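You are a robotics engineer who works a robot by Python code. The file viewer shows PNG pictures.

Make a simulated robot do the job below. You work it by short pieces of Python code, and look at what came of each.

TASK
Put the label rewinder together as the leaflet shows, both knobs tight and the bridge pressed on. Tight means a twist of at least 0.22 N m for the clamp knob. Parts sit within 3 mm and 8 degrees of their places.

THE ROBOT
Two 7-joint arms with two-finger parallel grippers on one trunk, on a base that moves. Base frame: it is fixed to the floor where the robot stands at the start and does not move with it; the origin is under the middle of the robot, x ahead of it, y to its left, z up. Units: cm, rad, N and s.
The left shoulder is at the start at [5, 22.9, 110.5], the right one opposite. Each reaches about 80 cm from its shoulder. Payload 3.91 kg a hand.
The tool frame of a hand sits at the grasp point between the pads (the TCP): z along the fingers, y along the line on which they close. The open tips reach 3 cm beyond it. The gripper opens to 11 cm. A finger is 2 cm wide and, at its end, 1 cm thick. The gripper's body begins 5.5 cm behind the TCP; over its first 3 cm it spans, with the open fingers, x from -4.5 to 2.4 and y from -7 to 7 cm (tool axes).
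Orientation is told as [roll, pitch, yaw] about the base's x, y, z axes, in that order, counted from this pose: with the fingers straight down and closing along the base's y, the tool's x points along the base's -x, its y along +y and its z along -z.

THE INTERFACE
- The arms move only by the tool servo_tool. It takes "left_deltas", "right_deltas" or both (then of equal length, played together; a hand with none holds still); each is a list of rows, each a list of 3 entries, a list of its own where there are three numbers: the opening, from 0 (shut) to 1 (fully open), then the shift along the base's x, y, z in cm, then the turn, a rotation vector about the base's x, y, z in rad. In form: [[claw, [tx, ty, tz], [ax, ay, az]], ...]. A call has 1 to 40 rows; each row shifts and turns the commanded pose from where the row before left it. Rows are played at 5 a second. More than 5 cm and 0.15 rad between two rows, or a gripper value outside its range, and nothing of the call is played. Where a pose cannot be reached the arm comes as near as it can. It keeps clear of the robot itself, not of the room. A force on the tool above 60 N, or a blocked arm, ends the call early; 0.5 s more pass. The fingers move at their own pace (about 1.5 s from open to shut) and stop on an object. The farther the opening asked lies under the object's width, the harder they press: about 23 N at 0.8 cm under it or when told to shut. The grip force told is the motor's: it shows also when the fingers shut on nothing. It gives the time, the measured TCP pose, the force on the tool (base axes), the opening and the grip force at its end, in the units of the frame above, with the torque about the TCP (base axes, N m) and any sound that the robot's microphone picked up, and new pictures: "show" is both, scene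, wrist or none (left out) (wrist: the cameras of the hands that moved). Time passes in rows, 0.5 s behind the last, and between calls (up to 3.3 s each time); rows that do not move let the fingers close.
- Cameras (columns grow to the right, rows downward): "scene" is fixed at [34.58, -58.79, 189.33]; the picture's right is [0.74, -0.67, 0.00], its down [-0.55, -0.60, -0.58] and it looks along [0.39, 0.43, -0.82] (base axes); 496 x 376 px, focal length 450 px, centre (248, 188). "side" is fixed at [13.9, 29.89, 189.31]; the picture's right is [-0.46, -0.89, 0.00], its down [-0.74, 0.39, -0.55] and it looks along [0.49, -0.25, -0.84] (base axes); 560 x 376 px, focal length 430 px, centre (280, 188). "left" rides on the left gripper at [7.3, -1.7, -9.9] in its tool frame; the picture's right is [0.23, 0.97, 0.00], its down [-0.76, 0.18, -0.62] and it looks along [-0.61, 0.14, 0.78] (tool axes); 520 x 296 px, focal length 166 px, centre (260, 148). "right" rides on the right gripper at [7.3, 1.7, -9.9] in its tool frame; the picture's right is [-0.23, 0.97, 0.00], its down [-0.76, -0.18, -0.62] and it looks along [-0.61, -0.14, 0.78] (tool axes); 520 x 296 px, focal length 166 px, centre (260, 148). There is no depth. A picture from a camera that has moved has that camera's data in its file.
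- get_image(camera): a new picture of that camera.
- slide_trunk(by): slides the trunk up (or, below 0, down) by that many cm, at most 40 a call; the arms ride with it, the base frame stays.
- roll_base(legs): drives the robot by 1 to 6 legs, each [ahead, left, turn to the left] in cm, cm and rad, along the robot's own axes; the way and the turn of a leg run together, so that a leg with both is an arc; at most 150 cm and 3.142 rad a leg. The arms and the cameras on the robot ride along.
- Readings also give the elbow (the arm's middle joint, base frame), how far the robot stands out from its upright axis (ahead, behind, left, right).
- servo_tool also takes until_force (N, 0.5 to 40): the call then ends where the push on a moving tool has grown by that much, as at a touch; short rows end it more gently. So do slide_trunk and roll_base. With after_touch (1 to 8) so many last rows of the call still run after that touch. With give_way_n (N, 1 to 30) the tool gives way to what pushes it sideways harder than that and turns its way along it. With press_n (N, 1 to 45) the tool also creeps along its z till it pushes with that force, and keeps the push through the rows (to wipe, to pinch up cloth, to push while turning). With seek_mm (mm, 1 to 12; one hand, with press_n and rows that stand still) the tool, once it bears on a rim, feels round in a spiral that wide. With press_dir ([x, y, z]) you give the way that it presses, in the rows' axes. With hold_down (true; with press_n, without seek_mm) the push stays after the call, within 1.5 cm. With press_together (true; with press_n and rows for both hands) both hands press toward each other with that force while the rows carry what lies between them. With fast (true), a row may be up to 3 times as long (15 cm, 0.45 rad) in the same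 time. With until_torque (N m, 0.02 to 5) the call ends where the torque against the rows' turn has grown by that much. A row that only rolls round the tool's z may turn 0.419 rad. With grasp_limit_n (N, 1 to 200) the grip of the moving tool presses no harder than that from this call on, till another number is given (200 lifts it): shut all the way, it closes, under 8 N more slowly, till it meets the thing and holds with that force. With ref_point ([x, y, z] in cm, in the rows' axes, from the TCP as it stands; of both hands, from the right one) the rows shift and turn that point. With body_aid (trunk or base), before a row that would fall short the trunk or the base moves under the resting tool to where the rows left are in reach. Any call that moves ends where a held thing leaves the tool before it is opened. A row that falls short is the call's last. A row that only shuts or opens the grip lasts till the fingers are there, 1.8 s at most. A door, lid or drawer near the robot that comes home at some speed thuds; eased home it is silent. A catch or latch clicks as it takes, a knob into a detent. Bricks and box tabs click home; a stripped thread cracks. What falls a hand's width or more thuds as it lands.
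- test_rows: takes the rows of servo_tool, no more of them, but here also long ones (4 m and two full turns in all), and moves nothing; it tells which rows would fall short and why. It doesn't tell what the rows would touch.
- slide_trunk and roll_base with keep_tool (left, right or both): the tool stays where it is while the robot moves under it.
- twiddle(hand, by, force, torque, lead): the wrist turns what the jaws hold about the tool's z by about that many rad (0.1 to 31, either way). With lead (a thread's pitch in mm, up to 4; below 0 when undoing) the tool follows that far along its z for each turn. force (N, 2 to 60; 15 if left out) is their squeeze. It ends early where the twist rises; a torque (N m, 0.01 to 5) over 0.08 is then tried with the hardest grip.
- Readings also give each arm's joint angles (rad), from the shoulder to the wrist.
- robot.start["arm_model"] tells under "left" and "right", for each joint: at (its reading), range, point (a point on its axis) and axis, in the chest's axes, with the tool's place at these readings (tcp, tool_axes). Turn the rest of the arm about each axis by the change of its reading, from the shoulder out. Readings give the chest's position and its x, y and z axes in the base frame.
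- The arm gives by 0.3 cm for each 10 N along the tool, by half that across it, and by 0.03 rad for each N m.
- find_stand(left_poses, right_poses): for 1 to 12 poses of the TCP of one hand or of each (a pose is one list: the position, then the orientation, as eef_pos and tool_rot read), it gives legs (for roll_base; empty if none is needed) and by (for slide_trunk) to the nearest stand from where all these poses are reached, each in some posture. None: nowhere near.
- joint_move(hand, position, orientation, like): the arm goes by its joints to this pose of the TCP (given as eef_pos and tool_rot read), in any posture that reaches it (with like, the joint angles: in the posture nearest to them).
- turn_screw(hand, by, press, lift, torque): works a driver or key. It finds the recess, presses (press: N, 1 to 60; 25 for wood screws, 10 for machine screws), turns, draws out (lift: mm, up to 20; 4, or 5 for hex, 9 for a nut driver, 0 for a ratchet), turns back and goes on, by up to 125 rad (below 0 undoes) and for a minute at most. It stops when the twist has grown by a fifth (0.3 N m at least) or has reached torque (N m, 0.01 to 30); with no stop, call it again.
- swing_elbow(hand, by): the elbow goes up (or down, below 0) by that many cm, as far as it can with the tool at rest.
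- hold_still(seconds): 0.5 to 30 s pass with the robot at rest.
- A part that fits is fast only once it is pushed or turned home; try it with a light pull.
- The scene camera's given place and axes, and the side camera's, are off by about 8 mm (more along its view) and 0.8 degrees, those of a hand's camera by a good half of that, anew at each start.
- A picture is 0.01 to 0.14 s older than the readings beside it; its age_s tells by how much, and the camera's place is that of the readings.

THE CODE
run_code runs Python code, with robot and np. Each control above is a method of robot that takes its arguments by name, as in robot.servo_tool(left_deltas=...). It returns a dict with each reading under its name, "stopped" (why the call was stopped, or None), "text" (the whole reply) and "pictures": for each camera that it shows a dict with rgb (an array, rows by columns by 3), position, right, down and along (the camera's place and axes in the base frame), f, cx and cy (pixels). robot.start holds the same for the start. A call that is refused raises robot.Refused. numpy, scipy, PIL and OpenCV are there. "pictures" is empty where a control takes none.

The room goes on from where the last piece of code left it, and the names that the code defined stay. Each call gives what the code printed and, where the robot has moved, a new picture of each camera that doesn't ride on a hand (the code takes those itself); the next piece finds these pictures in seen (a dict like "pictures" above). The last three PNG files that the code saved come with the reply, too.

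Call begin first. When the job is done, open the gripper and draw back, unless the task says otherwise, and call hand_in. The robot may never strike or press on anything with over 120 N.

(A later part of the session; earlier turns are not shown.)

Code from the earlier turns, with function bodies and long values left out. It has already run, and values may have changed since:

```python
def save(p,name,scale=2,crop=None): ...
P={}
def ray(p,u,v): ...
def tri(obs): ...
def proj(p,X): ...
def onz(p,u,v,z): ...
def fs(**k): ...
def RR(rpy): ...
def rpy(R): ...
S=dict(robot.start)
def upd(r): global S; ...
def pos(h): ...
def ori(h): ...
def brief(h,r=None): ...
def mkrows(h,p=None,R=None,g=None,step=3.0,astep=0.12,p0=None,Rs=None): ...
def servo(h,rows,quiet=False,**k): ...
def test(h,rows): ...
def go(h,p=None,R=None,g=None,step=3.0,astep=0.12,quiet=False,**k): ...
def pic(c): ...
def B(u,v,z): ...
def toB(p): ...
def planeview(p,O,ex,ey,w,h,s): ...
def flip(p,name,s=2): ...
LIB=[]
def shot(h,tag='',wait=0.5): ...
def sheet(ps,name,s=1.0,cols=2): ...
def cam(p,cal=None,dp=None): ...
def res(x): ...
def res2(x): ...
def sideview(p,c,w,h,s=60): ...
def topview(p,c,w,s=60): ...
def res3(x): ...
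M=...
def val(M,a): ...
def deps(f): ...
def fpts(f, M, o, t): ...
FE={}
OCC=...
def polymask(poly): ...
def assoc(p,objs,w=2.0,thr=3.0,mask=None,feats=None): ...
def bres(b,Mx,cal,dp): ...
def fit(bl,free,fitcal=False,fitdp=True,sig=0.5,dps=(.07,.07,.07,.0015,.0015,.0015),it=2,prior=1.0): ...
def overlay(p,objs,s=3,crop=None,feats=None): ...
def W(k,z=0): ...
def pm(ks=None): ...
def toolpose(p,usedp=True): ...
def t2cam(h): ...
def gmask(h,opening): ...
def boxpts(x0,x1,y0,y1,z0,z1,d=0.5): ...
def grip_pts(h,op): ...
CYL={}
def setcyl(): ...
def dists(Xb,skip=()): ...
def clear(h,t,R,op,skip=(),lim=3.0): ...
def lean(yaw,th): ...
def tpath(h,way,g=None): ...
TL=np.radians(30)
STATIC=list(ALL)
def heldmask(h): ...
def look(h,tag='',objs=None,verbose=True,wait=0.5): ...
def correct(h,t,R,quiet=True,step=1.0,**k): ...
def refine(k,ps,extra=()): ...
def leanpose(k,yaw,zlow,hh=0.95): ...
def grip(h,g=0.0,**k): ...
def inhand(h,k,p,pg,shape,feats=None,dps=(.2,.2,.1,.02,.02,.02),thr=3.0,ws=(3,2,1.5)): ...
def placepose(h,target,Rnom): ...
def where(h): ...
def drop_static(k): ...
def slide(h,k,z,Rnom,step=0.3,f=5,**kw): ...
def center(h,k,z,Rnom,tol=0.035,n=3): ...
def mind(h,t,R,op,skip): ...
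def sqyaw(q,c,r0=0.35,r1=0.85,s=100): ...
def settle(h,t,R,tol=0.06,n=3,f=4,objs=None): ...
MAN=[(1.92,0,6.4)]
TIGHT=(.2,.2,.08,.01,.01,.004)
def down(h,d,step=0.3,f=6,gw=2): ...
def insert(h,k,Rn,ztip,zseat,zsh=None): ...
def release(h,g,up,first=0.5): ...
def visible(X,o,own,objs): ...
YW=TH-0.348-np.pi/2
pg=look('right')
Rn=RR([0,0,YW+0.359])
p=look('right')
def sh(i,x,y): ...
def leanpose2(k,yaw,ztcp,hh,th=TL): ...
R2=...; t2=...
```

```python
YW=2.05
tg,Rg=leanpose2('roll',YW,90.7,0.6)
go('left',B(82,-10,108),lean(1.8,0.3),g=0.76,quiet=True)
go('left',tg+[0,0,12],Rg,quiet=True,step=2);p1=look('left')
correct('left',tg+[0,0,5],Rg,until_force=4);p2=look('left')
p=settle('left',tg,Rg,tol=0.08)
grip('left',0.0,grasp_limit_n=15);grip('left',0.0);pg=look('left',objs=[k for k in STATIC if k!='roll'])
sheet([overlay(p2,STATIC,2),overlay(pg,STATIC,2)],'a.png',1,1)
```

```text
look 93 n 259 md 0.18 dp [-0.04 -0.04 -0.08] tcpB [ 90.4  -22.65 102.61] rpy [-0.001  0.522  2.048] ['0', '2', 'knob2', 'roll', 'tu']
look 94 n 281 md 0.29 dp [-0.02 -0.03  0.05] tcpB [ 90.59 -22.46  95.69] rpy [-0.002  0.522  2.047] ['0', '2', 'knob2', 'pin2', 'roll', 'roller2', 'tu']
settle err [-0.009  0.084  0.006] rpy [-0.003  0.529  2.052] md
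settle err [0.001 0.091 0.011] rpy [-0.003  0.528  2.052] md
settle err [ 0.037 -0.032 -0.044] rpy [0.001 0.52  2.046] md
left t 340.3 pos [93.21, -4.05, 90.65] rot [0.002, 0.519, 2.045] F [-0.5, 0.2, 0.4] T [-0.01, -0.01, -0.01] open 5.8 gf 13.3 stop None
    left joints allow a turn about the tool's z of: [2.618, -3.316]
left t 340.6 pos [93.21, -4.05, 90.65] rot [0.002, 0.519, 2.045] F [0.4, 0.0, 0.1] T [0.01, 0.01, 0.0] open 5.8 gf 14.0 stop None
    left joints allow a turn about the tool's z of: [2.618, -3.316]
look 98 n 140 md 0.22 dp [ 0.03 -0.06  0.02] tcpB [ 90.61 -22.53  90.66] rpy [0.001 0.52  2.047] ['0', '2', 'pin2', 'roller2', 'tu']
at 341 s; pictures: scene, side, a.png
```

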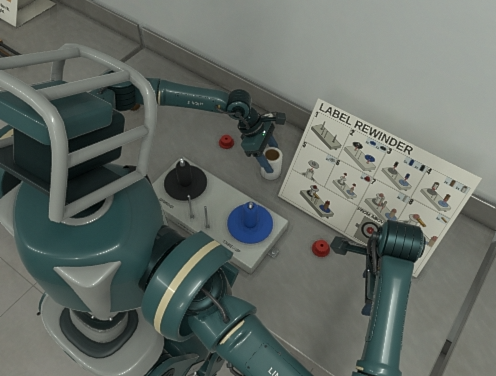

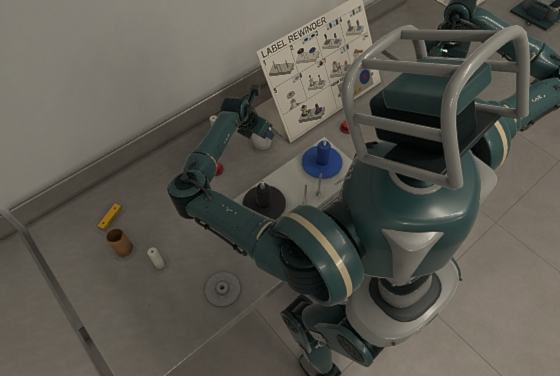

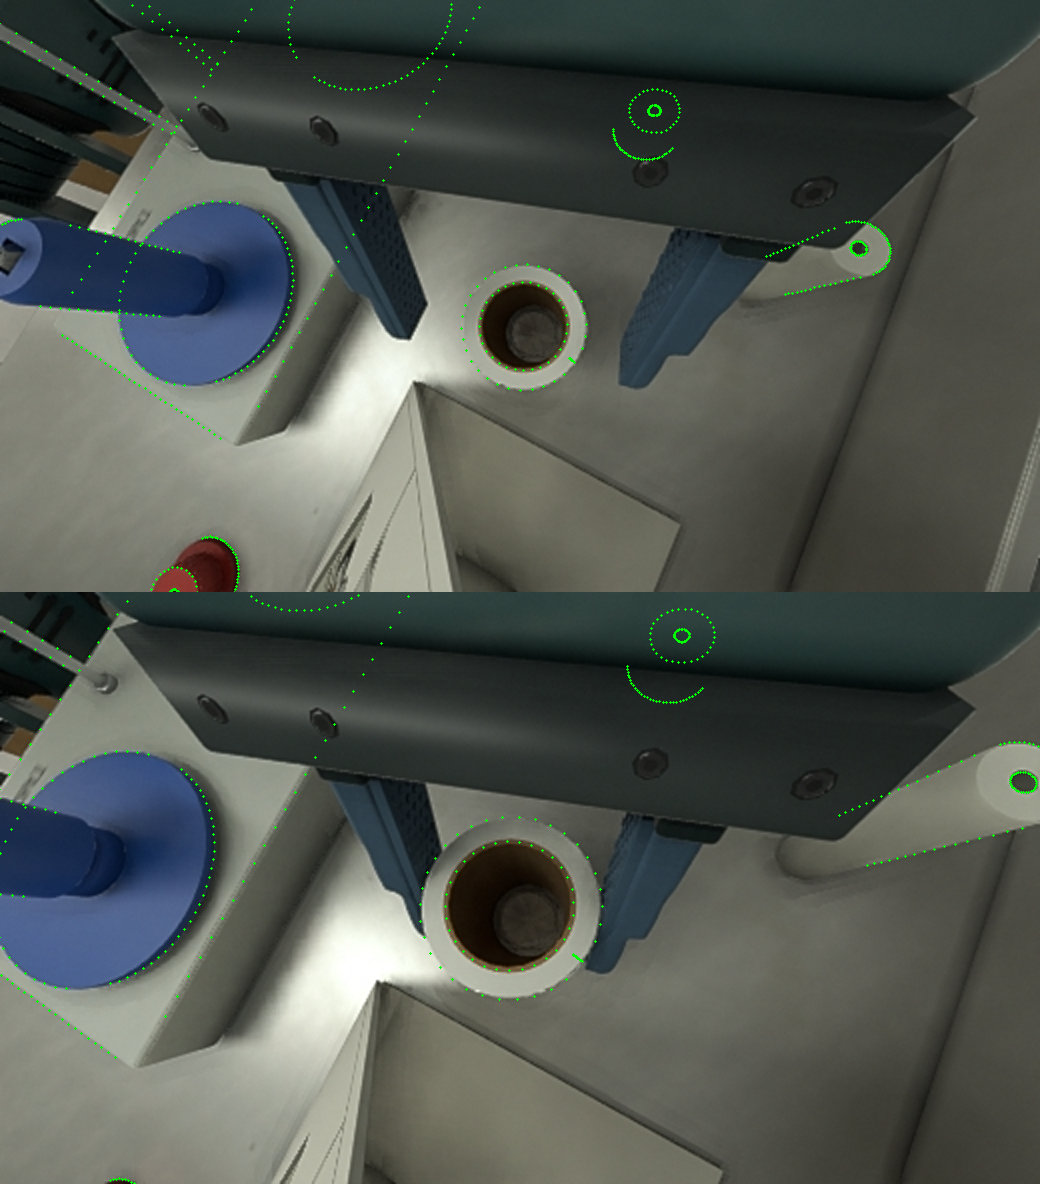

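```python
drop_static('roll')
ROLL=[(2.92,0,8.0)];M['roll_b']=1.96
RF=[('circ','roll','roll_R','roll_z','full'),('circ','roll','roll_r','roll_z','full')]
inhand('left','roll',pg,pg,ROLL,feats=RF,dps=(.2,.2,.08,.003,.003,.003))
servo('left',[[0,[0,0,0.5],[0,0,0]]]*4+[[0,[0,0,2],[0,0,0]]]*8,quiet=True)
RF2=RF+[('circ','roll','roll_b','z0','full')]
p=look('left');v=inhand('left','roll',p,pg,ROLL,feats=RF2,dps=TIGHT)
Rn=lean(YW,TL);t,R=placepose('left',W('unw',101),Rn)
go('left',t+[0,0,0.5],R,step=2,quiet=True);p=look('left');v=inhand('left','roll',p,pg,ROLL,feats=RF2,dps=TIGHT);print(where('left'),M['unw_u'],M['unw_v'])
sheet([overlay(p,STATIC,2),overlay(v,['roll'],2,feats=RF2)],'a.png',1,1);print(S['left_joint angles'])
```

```text
inhand roll n 43 md 0.41 dp [-0.066 -0.037  0.025 -0.    -0.    -0.   ] o [-3.041 -0.069  6.424] a [ 0.497  0.001 -0.868]
look 99 n 183 md 0.14 dp [ 0.06 -0.04 -0.02] tcpB [ 90.61 -22.6  108.68] rpy [0.002 0.519 2.045] ['0', '2', 'knob2', 'pin2', 'roller2', 'tu']
inhand roll n 88 md 0.22 dp [-0.003 -0.009 -0.156  0.005 -0.006 -0.   ] o [-2.952  0.006  6.266] a [ 0.495 -0.007 -0.869]
look 100 n 180 md 0.13 dp [ 0.05 -0.01 -0.01] tcpB [ 70.25  -7.7  108.58] rpy [0.    0.52  2.056] ['0', '1', 'knob1', 'pin1', 'pin2', 'roller2', 'tu']
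inhand roll n 78 md 0.25 dp [-0.01  -0.004 -0.004  0.004 -0.008 -0.   ] o [-3.023  0.005  6.401] a [ 0.497 -0.008 -0.868]
(array([ 70.404,  -8.243, 101.527]), array([0.008, 0.003, 1.   ]), 0.01) 70.49899421723528 -8.241939561511089
[1.609, 1.035, -1.349, 2.334, -1.395, 1.222, 0.031]
at 348 s; pictures: scene, side, a.png
```

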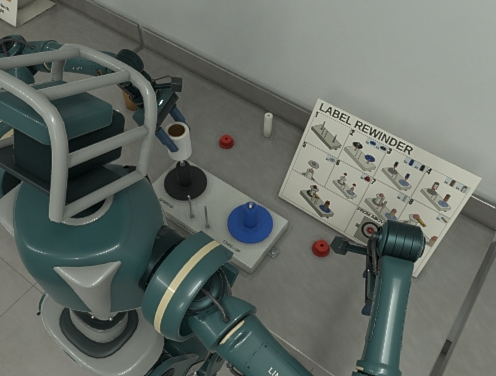

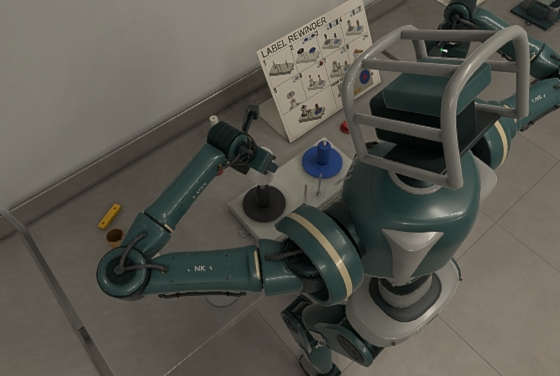

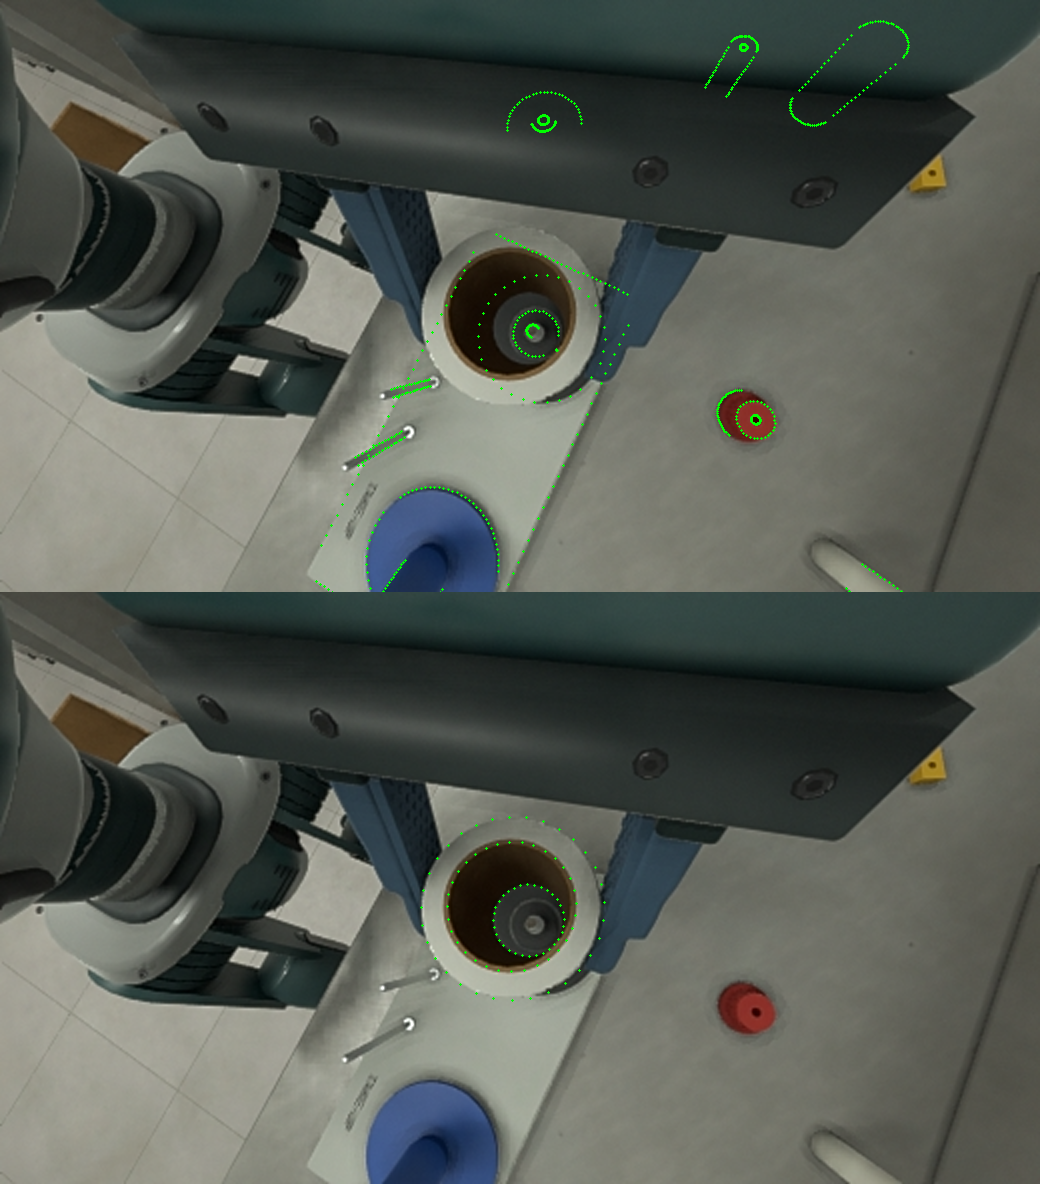

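```python
M['roll_r']=2.12
v=inhand('left','roll',p,pg,ROLL,feats=RF2,dps=(.2,.2,.05,.006,.006,.004))
def insert2(h,k,Rn,ztop,zseat):
    r,p=slide(h,k,ztop+0.4,Rn,step=0.5,f=4)
    if r['stopped']: return r,p
    p=center(h,k,ztop+0.2,Rn,tol=0.07,n=3)
    r,p=down(h,1.8,0.15,f=5)
    if r['stopped']: return r,p
    r,p=down(h,where(h)[0][2]-zseat-0.6)
    if r['stopped']: return r,p
    return down(h,1.5,0.12,5,0)
r,p=insert2('left','unw',Rn,95.87,88.2)
sheet([overlay(p,STATIC,2)],'a.png',1,1)
```

```text
inhand roll n 91 md 0.14 dp [ 0.013 -0.     0.046  0.003  0.001  0.   ] o [-3.051  0.019  6.443] a [ 0.494 -0.    -0.869]
left t 350.5 pos [70.45, 6.46, 103.33] rot [-0.01, 0.518, 2.04] F [0.4, 0.6, 0.6] T [-0.01, 0.03, 0.01] open 5.8 gf 14.5 stop None
    left joints allow a turn about the tool's z of: [2.967, -2.967]
look 101 n 178 md 0.12 dp [ 0.01 -0.05 -0.03] tcpB [ 70.34  -7.64 103.27] rpy [-0.007  0.517  2.043] ['0', '1', 'knob1', 'pin1', 'pin2', 'tu', 'unw']
   -> (array([70.508, -8.151, 96.163]), array([-0.005, -0.001,  1.   ]), -0.0) F [-0.5, -0.2, -1.2]
center err [0.061 0.045] z 96.01 axis [ 0.003 -0.006] yaw 0.004 [0.6, 0.1, -0.7]
center err [-0.045 -0.081] z 96.17 axis [-0.002  0.004] yaw 0.006 [0.2, -0.3, -0.6]
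center err [0.11 0.08] z 95.91 axis [ 0.004 -0.006] yaw 0.004 [0.8, -0.9, -0.7]
down -> (array([70.543, -8.209, 94.239]), array([ 0.004, -0.004,  1.   ]), 0.005) F [-0.3, -0.3, -1.2] T [0.06, 0.01, 0.01]
down -> (array([70.522, -8.221, 88.779]), array([ 0.005, -0.004,  1.   ]), 0.005) F [0.1, 0.0, -0.2] T [0.0, 0.02, -0.01]
left t 364.3 pos [70.59, 6.33, 95.45] rot [0.0, 0.513, 2.05] F [0.6, 0.1, 0.2] T [-0.05, -0.03, 0.01] open 5.8 gf 13.0 stop stopped in row 7 (left hand): the force on the tool changed by as much as was asked; the commanded pose now lies on the row's line, as far along as the tool got
    left joints allow a turn about the tool's z of: [2.967, -2.967] | stopped in row 7 (left hand): the force on the tool changed by as much as was asked; the commanded pose now lies on the row's line, as far along as the tool got
down -> (array([70.511, -8.268, 88.369]), array([ 0.002, -0.004,  1.   ]), 0.005) F [0.4, 0.2, 0.0] T [-0.03, -0.02, 0.01]
at 365 s; pictures: scene, side, a.png
```

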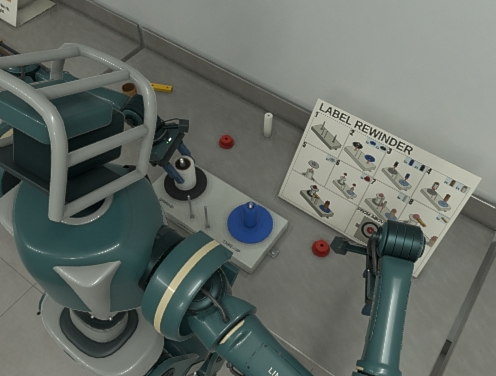

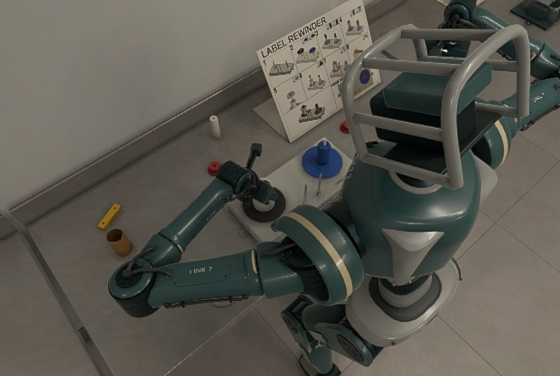

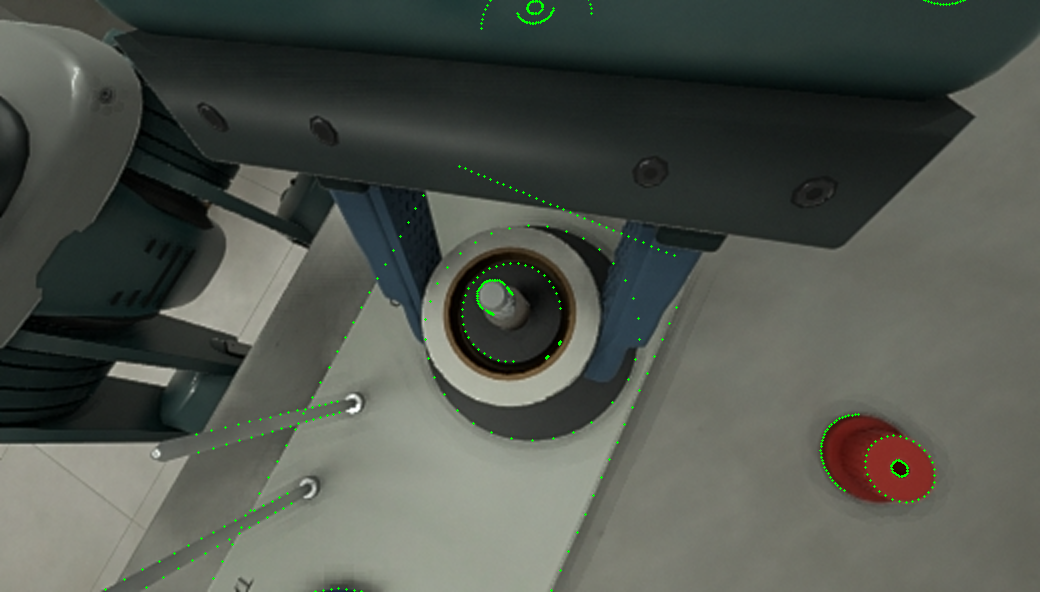

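```python
release('left',0.76,12)
M['ur_z']=96.16
FE['unw']=[('side','unw','roll_R',91.0,95.8),('circ','unw','roll_R','ur_z','far'),('side','unw','tip_r',('unw_z',-1.2),('unw_z',-.2)),('circ','unw','tip_r','unw_z','far')]
OCC['unw_m']=('roll_R',88.0,96.2);CYL['unw_m']=(M['unw_u'],M['unw_v'],2.92,88,96.2)
YW=1.3
print(clear('left',W('core',91),[0,0,YW],7,skip=('core',),lim=5),clear('left',W('tu',95.6),[0,0,YW],7,lim=4))
go('left',B(78,12,107),lean(1.6,0.2),g=0.64,quiet=True)
go('left',W('core',104),[0,0,YW],quiet=True);p1=look('left')
go('left',W('core',96),[0,0,YW],step=2,quiet=True);p2=look('left')
refine('core',[p1,p2,LIB[15],LIB[16],LIB[17],LIB[10]])
p=settle('left',W('core',90.8),[0,0,YW],tol=0.08,n=2)
grip('left',0.0,grasp_limit_n=12);grip('left',0.0,quiet=True);pg=look('left',objs=[k for k in STATIC if k!='core'])
sheet([overlay(p2,STATIC,2),overlay(pg,STATIC,2)],'a.png',1,1)
```

```text
[(3.35, 'fing', 'bridge'), (4.4, 'fing', 'table')] [(1.58, 'fing', 'tu_m'), (2.65, 'fing', 'tu'), (3.5, 'body', 'tu')]
look 108 n 72 md 0.25 dp [ 0.02 -0.01  0.08] tcpB [ 85.38  28.3  104.03] rpy [0.    0.004 1.303] ['core', 'roller1']
look 109 n 132 md 0.21 dp [-0.01 -0.1   0.02] tcpB [85.45 28.06 95.86] rpy [0.001 0.003 1.303] ['core', 'roller1']
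core {'core_u': (85.41, 0.011), 'core_v': (28.159, 0.012)}
settle err [-0.212 -0.063  0.102] rpy [-0.001 -0.003  1.298] md
settle err [ 0.015 -0.024 -0.041] rpy [ 0.    -0.004  1.299] md
left t 382.8 pos [78.15, 44.51, 90.86] rot [-0.001, -0.003, 1.3] F [-0.1, 0.5, 0.5] T [0.02, 0.01, -0.03] open 4.4 gf 11.5 stop None
    left joints allow a turn about the tool's z of: [1.047, -4.887]
look 112 n 45 md 0.25 dp [ 0.   -0.    0.06] tcpB [85.46 28.13 90.88] rpy [ 0.    -0.004  1.3  ] ['roller1']
at 384 s; pictures: scene, side, a.png
```

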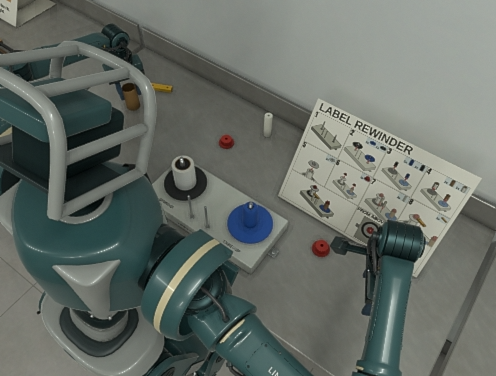

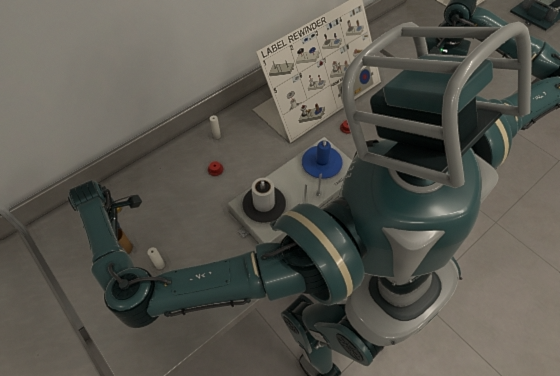

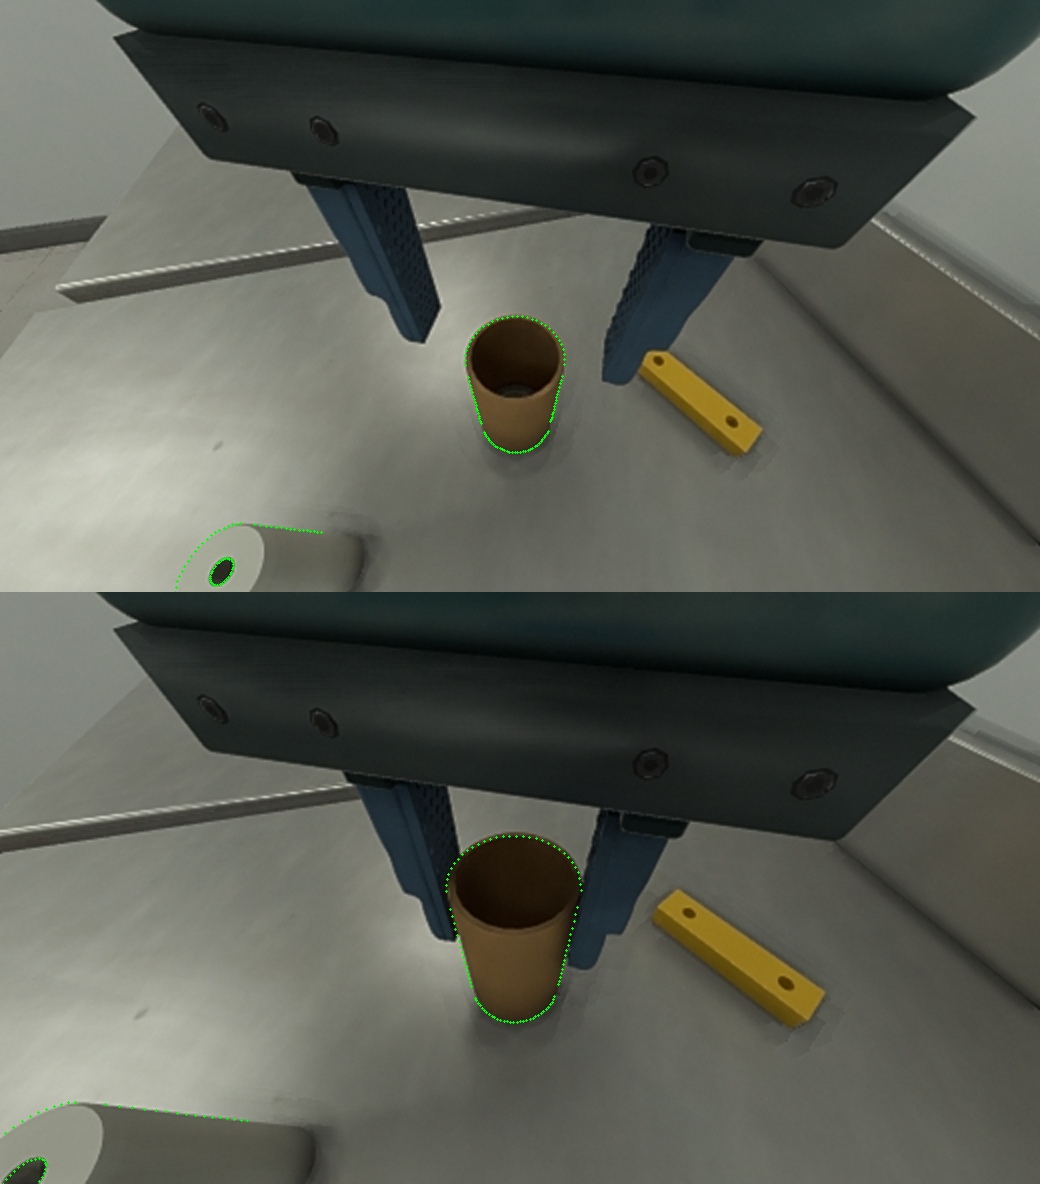

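```python
drop_static('core');CORE=[(2.26,0,7.9)]
inhand('left','core',pg,pg,CORE,dps=(.2,.2,.08,.004,.004,.004))
servo('left',[[0,[0,0,0.5],[0,0,0]]]*4+[[0,[0,0,2],[0,0,0]]]*8+[[0,[0,0,1],[0,0,0]]],quiet=True)
p=look('left');v=inhand('left','core',p,pg,CORE,dps=(.2,.2,.05,.006,.006,.004))
Rn=RR([0,0,1.9]);t,R=placepose('left',W('tu',102),Rn)
go('left',B(82,-8,109.5),[0,0,1.6],step=2.5,quiet=True)
go('left',t,R,step=2,quiet=True);p=look('left');v=inhand('left','core',p,pg,CORE,dps=(.2,.2,.05,.006,.006,.004));print(where('left'),M['tu_u'],M['tu_v'])
sheet([overlay(p,STATIC,2),overlay(v,['core'],2)],'a.png',1,1);print(S['left_joint angles'])
```

```text
inhand core n 64 md 0.13 dp [-0.051 -0.007 -0.112  0.004  0.002  0.   ] o [0.007 0.009 7.172] a [-0.007  0.003 -1.   ]
look 113 n 19 md 0.13 dp [-0.02  0.04  0.01] tcpB [ 85.43  28.22 109.82] rpy [-0.002 -0.004  1.301] ['roller1']
inhand core n 65 md 0.14 dp [-0.047 -0.033 -0.051  0.008  0.001 -0.   ] o [-0.013  0.019  7.234] a [-0.011  0.003 -1.   ]
look 114 n 182 md 0.12 dp [-0.02 -0.   -0.  ] tcpB [ 71.09 -30.43 109.1 ] rpy [ 0.001 -0.012  1.901] ['0', '1', '3', 'knob1', 'roller2', 'tu', 'unw']
inhand core n 64 md 0.13 dp [-0.044 -0.021 -0.07   0.011  0.003 -0.   ] o [0.001 0.015 7.215] a [-0.014  0.007 -1.   ]
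(array([ 71.053, -30.349, 101.885]), array([-0.005,  0.001,  1.   ]), 0.601) 70.8831815702947 -30.251458604970864
[1.731, -0.087, -1.435, 1.527, -1.412, 1.71, 0.194]
at 394 s; pictures: scene, side, a.png
```

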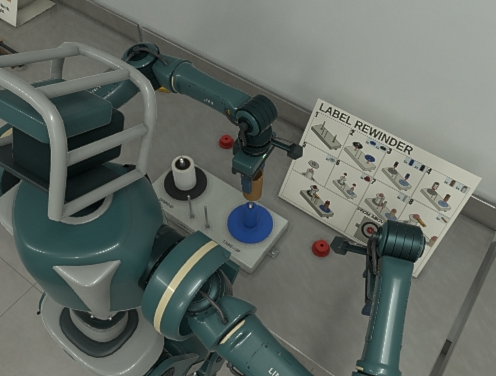

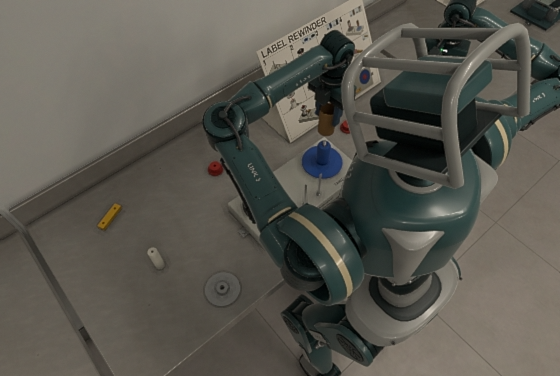

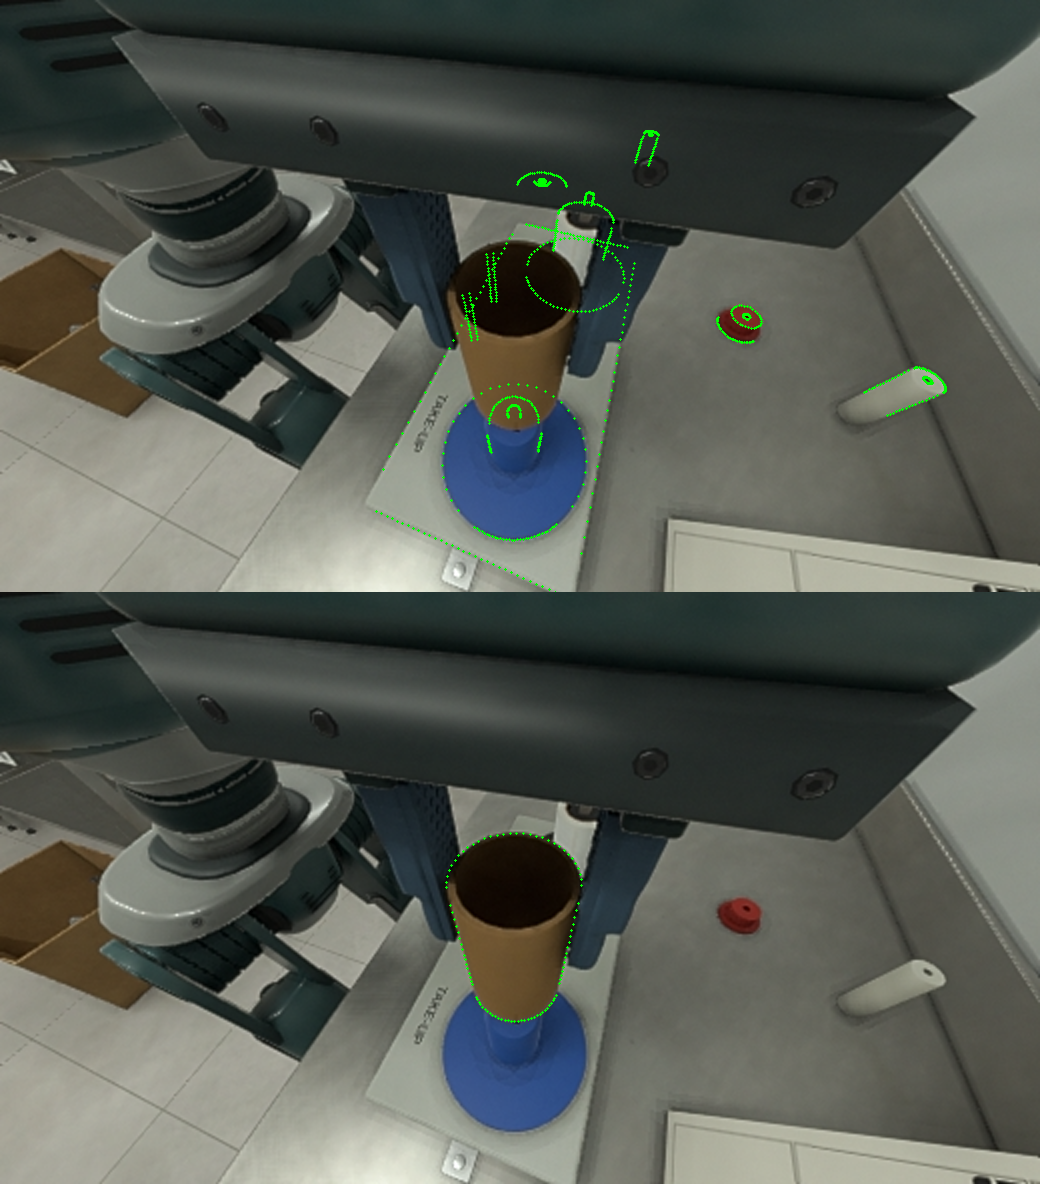

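```python
M['core_z']=91.5
v=inhand('left','core',p,pg,CORE,dps=(.2,.2,.05,.004,.004,.004))
r,p=insert2('left','tu',Rn,95.87,88.2)
sheet([overlay(p,STATIC,2)],'a.png',1,1)
```

```text
inhand core n 63 md 0.13 dp [-0.044 -0.034  0.013  0.002  0.002  0.   ] o [-0.018  0.022  7.298] a [-0.005  0.003 -1.   ]
left t 396.8 pos [75.53, -15.68, 103.83] rot [0.004, -0.004, 1.899] F [0.8, 0.3, 0.0] T [0.03, 0.01, -0.03] open 4.42 gf 10.9 stop None
    left joints allow a turn about the tool's z of: [3.142, -2.793]
look 115 n 198 md 0.11 dp [-0.07 -0.01 -0.  ] tcpB [ 70.88 -30.34 103.76] rpy [ 0.005 -0.003  1.9  ] ['0', '1', 'knob1', 'pin1', 'roller2', 'tu', 'unw']
   -> (array([ 70.812, -30.312,  96.461]), array([0.002, 0.003, 1.   ]), 0.6) F [0.2, -0.6, -0.4]
center err [0.045 0.018] z 96.02 axis [0.003 0.003] yaw 0.6 [-0.3, 0.2, -0.5]
down -> (array([ 70.893, -30.239,  94.209]), array([0.001, 0.004, 1.   ]), 0.6) F [0.3, -0.2, -0.4] T [-0.02, -0.02, 0.0]
down -> (array([ 70.887, -30.274,  88.905]), array([0.   , 0.004, 1.   ]), 0.599) F [0.4, 0.4, 0.1] T [0.01, -0.02, 0.0]
left t 408.7 pos [75.57, -15.52, 95.65] rot [0.004, -0.004, 1.899] F [-0.1, 0.3, 0.0] T [0.03, 0.04, 0.01] open 4.42 gf 10.7 stop stopped in row 8 (left hand): the force on the tool changed by as much as was asked; the commanded pose now lies on the row's line, as far along as the tool got
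    left joints allow a turn about the tool's z of: [3.142, -2.793] | stopped in row 8 (left hand): the force on the tool changed by as much as was asked; the commanded pose now lies on the row's line, as far along as the tool got
down -> (array([ 70.922, -30.227,  88.343]), array([0.   , 0.004, 1.   ]), 0.599) F [-0.1, -0.6, 0.8] T [-0.01, -0.01, 0.0]
at 409 s; pictures: scene, side, a.png
```

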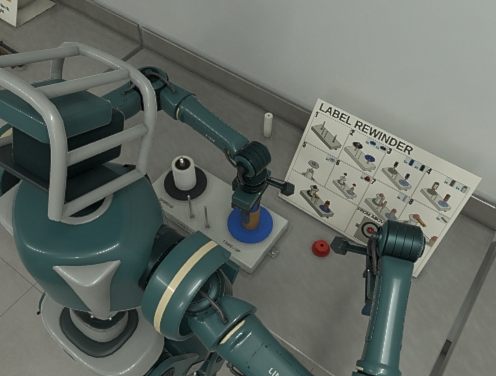

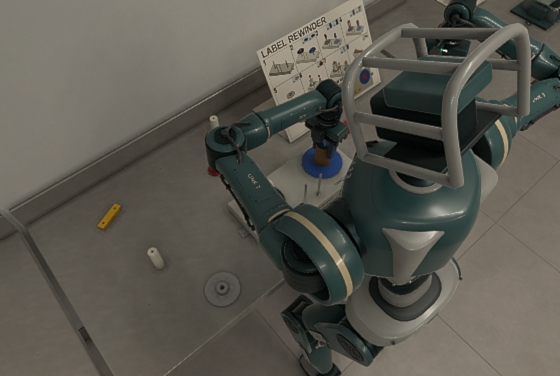

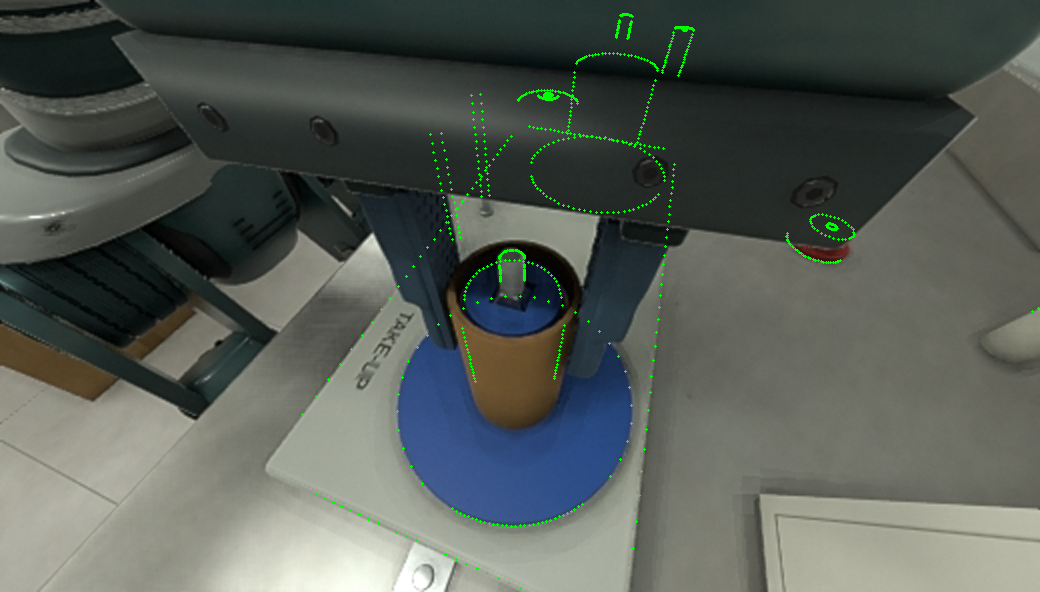

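```python
release('left',0.62,11)
M['tc_z']=96.12
FE['tu']=[('side','tu','core_R',89.0,95.6),('circ','tu','core_R','tc_z','far'),('side','tu','tip_r',('tu_z',-1.0),('tu_z',-.2)),('circ','tu','tip_r','tu_z','far')]
OCC['tu_m']=('core_R',88.0,96.2);CYL['tu_m']=(M['tu_u'],M['tu_v'],2.25,88,96.2)
p=look('left')
YW=1.8
t=W('cleardisc',87.05)
print(clear('left',t,[0,0,YW],5,skip=('cleardisc','cleardisc_p'),lim=5),tpath('left',[(B(72,-5,107),[0,0,YW]),(t+[0,0,16],[0,0,YW]),(t,[0,0,YW])]))
go('left',B(72,-5,107),[0,0,YW],g=0.46,quiet=True);look('left')
go('left',t+[0,0,16],[0,0,YW],quiet=True);p1=look('left')
go('left',t+[0,0,5],[0,0,YW],step=2,quiet=True);p2=look('left')
sheet([overlay(p2,STATIC,2)],'a.png',1,1);print(S['left_joint angles'],toB(np.array(S['left_elbow'])))
```

```text
look 120 n 325 md 0.12 dp [ 0.02  0.03 -0.02] tcpB [ 70.94 -30.27 106.57] rpy [-0.004 -0.004  1.899] ['0', '1', '3', 'knob1', 'pin1', 'pin2', 'roller2', 'tu', 'unw']
[(0.45, 'fing', 'table')] (7, 'left hand would fall short: row 5, 6, 7 (row 5: joint 4 at its end (1 is at the shoulder); short by 4.9 cm and 0.0 rad; another posture of the arm reaches the last pose; with body_aid the robot looks for a place from which the rows are in reach)')
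look 121 n 234 md 0.13 dp [ 0.03  0.01 -0.05] tcpB [ 71.94  -4.98 107.21] rpy [ 0.003 -0.003  1.808] ['0', '1', '3', 'cleardisc', 'knob1', 'unw']
look 122 n 87 md 0.12 dp [ 0.03  0.01 -0.01] tcpB [ 62.12  10.46 103.6 ] rpy [ 0.002 -0.004  1.799] ['cleardisc', 'roller1']
look 123 n 86 md 0.11 dp [ 0.04  0.02 -0.01] tcpB [ 62.08  10.78 102.79] rpy [0.011 0.002 1.798] ['cleardisc', 'roller1']
[1.491, 1.525, -1.346, 2.512, -1.447, 1.663, -0.553] [ 44.242  34.682 118.93 ]
at 421 s; pictures: scene, side, a.png
```

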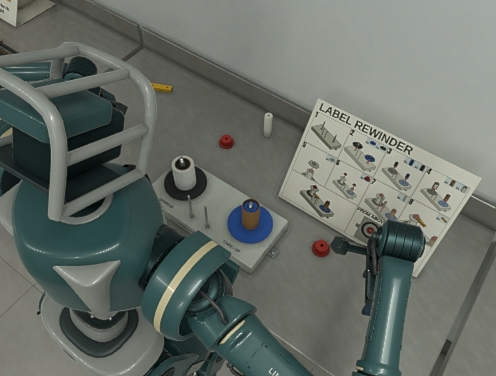

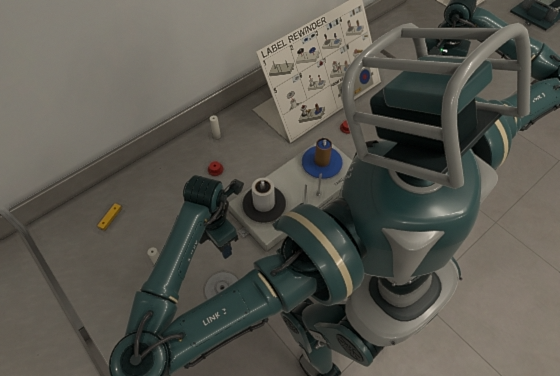

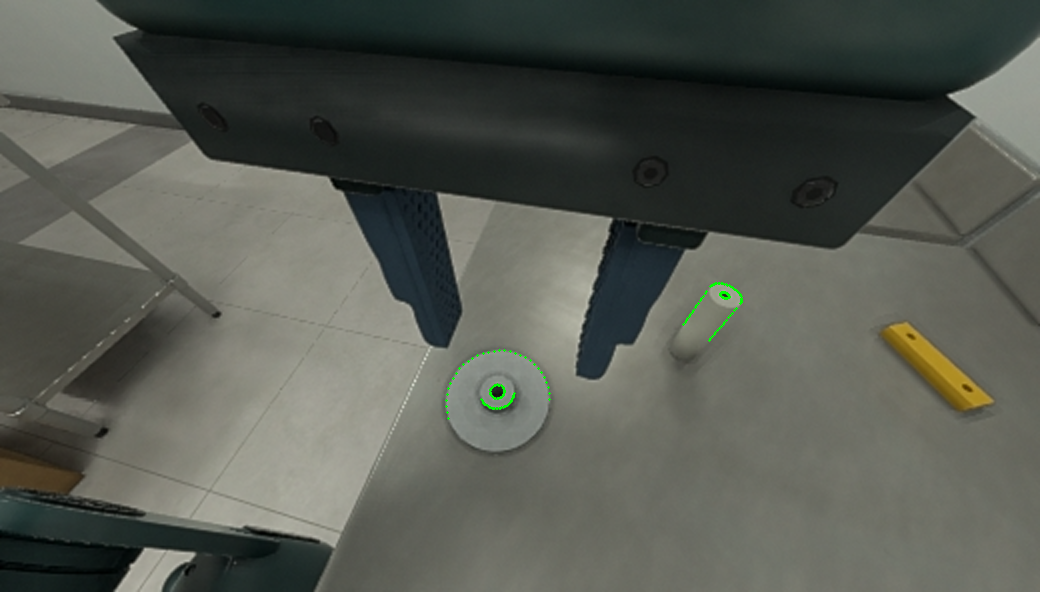

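```python
# bring the commanded pose back to where the hand is, then out to free room
r=servo('left',[[0.46,[0,0,2.0],[0,0,0]]]*1)
r=go('left',B(70,14,106),[0,0,YW])
r=upd(robot.roll_base(legs=[[-5,-3,0]],until_force=10));print(r['stopped'],r['robot x, y, heading'],toB(np.array(r['chest position'])))
brief('left');print(toB(pos('left')))
t=W('cleardisc',87.05)
print(tpath('left',[(t+[0,0,16],[0,0,YW]),(t,[0,0,YW])]))
```

```text
left t 421.9 pos [58.81, 22.84, 104.97] rot [0.011, 0.001, 1.8] F [-0.6, -0.2, 0.4] T [0.0, 0.02, -0.02] open 5.03 gf 0.0 stop None
    left joints allow a turn about the tool's z of: [2.443, -3.491]
left t 423.0 pos [65.8, 27.65, 106.03] rot [0.007, -0.001, 1.798] F [0.5, -0.5, 0.5] T [-0.02, 0.01, -0.02] open 5.03 gf 0.1 stop None
    left joints allow a turn about the tool's z of: [2.269, -3.665]
None [34.58, -15.8, 0.197] [ 30.866 -22.042 118.85 ]
left t 425.0 pos [61.43, 23.82, 105.98] rot [0.004, -0.001, 1.801] F [-0.2, -0.3, -0.3] T [0.01, -0.02, 0.02] open 5.03 gf 0.1 stop None
[ 64.938  11.141 105.98 ]
(3, 'every row is in reach')
at 425 s; pictures: scene, side
```

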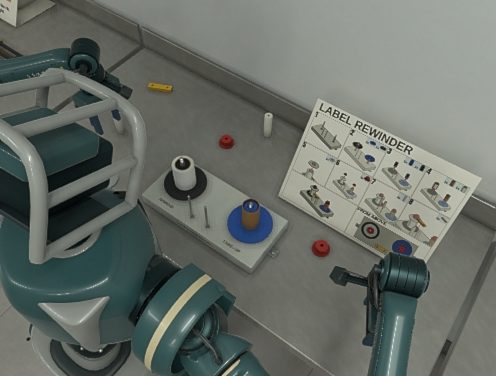

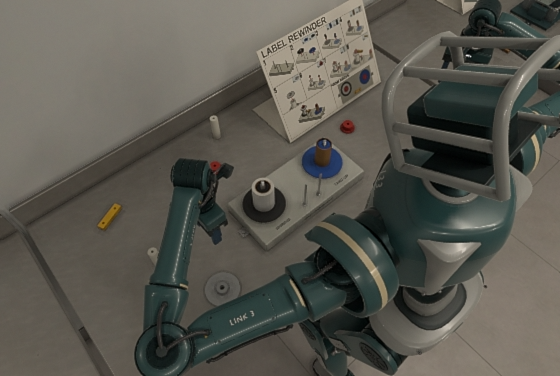

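```python
_go=go
def go(h,p=None,R=None,g=None,step=3.0,astep=0.12,quiet=False,**k):
    rows=mkrows(h,p,R,g,step,astep);tx=test(h,rows[:40])
    if 'every row is in reach' not in tx: raise RuntimeError(tx)
    return _go(h,p,R,g,step,astep,quiet,**k)
go('left',t+[0,0,14],[0,0,YW],quiet=True);p1=look('left')
go('left',t+[0,0,4],[0,0,YW],step=2,quiet=True);p2=look('left')
refine('cleardisc',[p1,p2,LIB[10],LIB[12],LIB[14],LIB[122]],extra=['cl_zt','cl_z','cl_r','cl_h'])
t=W('cleardisc',87.05)
p=settle('left',t+[0,0,0.35],[0,0,YW],tol=0.1,n=2)
correct('left',t,[0,0,YW],step=0.12,until_force=3,quiet=False);look('left')
grip('left',0.0,grasp_limit_n=200);pg=look('left',objs=[k for k in STATIC if k!='cleardisc'])
sheet([overlay(p2,STATIC,2),overlay(pg,STATIC,2)],'a.png',1,1)
```

```text
look 124 n 108 md 0.12 dp [ 0.03  0.03 -0.03] tcpB [ 59.19  14.07 101.22] rpy [ 0.005 -0.     1.802] ['cleardisc', 'roller1']
look 125 n 91 md 0.12 dp [ 0.01  0.02 -0.03] tcpB [59.38 14.24 90.8 ] rpy [-0.007  0.001  1.801] ['cleardisc', 'roller1']
cleardisc {'cleardisc_u': (59.267, 0.013), 'cleardisc_v': (14.177, 0.024), 'cl_zt': (83.982, 0.027), 'cl_z': (84.971, 0.033), 'cl_r': (1.445, 0.011), 'cl_h': (0.597, 0.009)}
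settle err [ 0.011 -0.04   0.048] rpy [ 0.005 -0.     1.801] md
left t 432.3 pos [55.18, 25.7, 87.09] rot [0.004, 0.001, 1.801] F [0.5, -0.4, 0.1] T [0.0, 0.02, 0.0] open 5.03 gf 0.1 stop None
    left joints allow a turn about the tool's z of: [2.094, -3.665]
look 127 n 81 md 0.17 dp [0.05 0.05 0.06] tcpB [59.25 14.2  87.11] rpy [ 0.003 -0.001  1.801] ['cleardisc', 'roller1']
left t 433.7 pos [55.17, 25.67, 87.04] rot [-0.002, -0.007, 1.798] F [-0.7, 0.6, 0.5] T [-0.03, 0.07, -0.01] open 2.96 gf 22.9 stop None
    left joints allow a turn about the tool's z of: [2.094, -3.665]
look 128 n 21 md 0.11 dp [0.01 0.   0.03] tcpB [59.22 14.13 87.09] rpy [-0.003 -0.007  1.799] ['roller1']
at 434 s; pictures: scene, side, a.png
```

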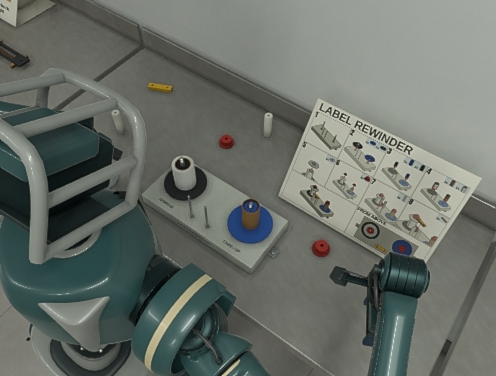

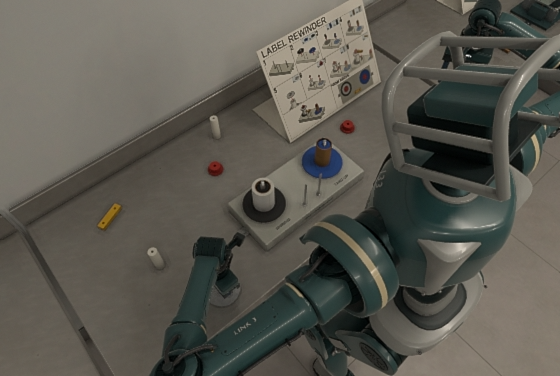

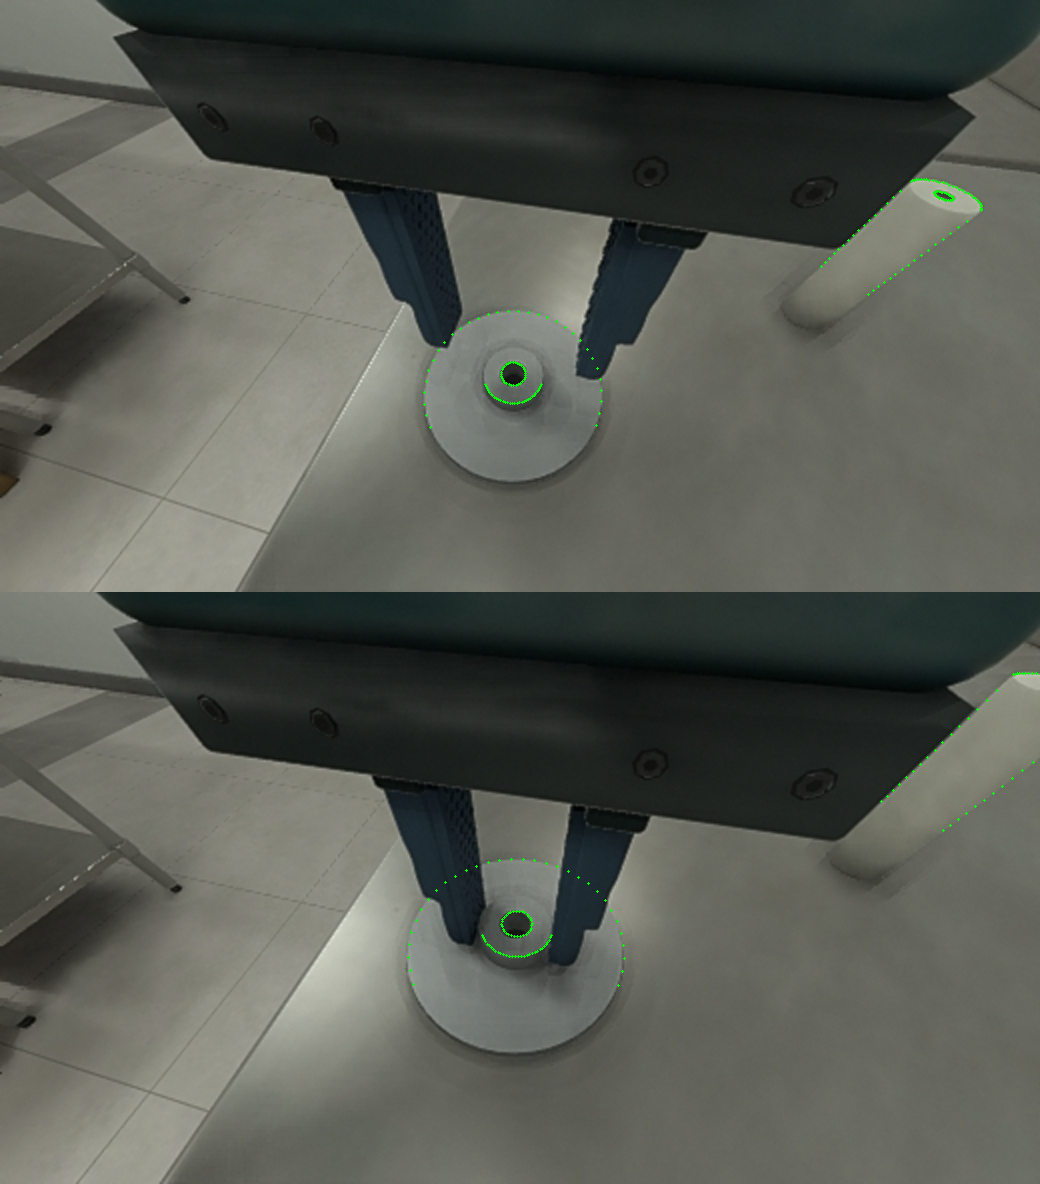

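```python
drop_static('cleardisc');CLD=[(4.46,0,0.4),(1.5,0,1.4)]
M['cl_zn']=83.9
CF=FE['cleardisc']+[('circ','cleardisc','cl_R','cl_zn','near')]
inhand('left','cleardisc',pg,pg,CLD,dps=(.2,.2,.05,.004,.004,.004),feats=CF)
servo('left',[[0,[0,0,0.5],[0,0,0]]]*4+[[0,[0,0,2],[0,0,0]]]*8,quiet=True)
p=look('left');v=inhand('left','cleardisc',p,pg,CLD,dps=(.2,.2,.05,.006,.006,.004),feats=CF)
Rn=RR([0,0,1.2]);t,R=placepose('left',W('unw',101.5),Rn)
go('left',B(68,6,105),[0,0,1.6],step=2,quiet=True)
go('left',t,R,step=2,quiet=True);p=look('left');v=inhand('left','cleardisc',p,pg,CLD,dps=(.2,.2,.05,.006,.006,.004),feats=CF);print(where('left'),M['unw_u'],M['unw_v'])
sheet([overlay(p,STATIC,2),overlay(v,['cleardisc'],2,feats=CF)],'a.png',1,1);print(S['left_joint angles'])
```

```text
inhand cleardisc n 96 md 0.12 dp [ 0.049  0.052  0.015 -0.002 -0.001 -0.   ] o [0.01  0.025 3.506] a [-0.004 -0.003 -1.   ]
look 129 n 40 md 0.12 dp [-0.01 -0.05 -0.04] tcpB [ 59.33  14.25 105.05] rpy [-0.003 -0.005  1.797] ['roller1']
inhand cleardisc n 89 md 0.24 dp [ 0.053  0.052  0.008 -0.003 -0.    -0.   ] o [0.009 0.028 3.498] a [-0.004 -0.003 -1.   ]
look 130 n 153 md 0.12 dp [ 0.04 -0.05 -0.05] tcpB [ 70.42  -8.13 105.19] rpy [-0.006 -0.007  1.203] ['0', '1', 'knob1', 'roller2', 'unw']
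inhand cleardisc n 89 md 0.20 dp [-0.019  0.172 -0.139  0.     0.004 -0.   ] o [ 0.146 -0.018  3.351] a [-0.008  0.001 -1.   ]
(array([ 70.387,  -8.256, 101.837]), array([-0.005,  0.004,  1.   ]), -0.596) 70.49899421723528 -8.241939561511089
[1.503, 0.705, -1.304, 2.012, -1.532, 1.794, -0.836]
at 442 s; pictures: scene, side, a.png
```

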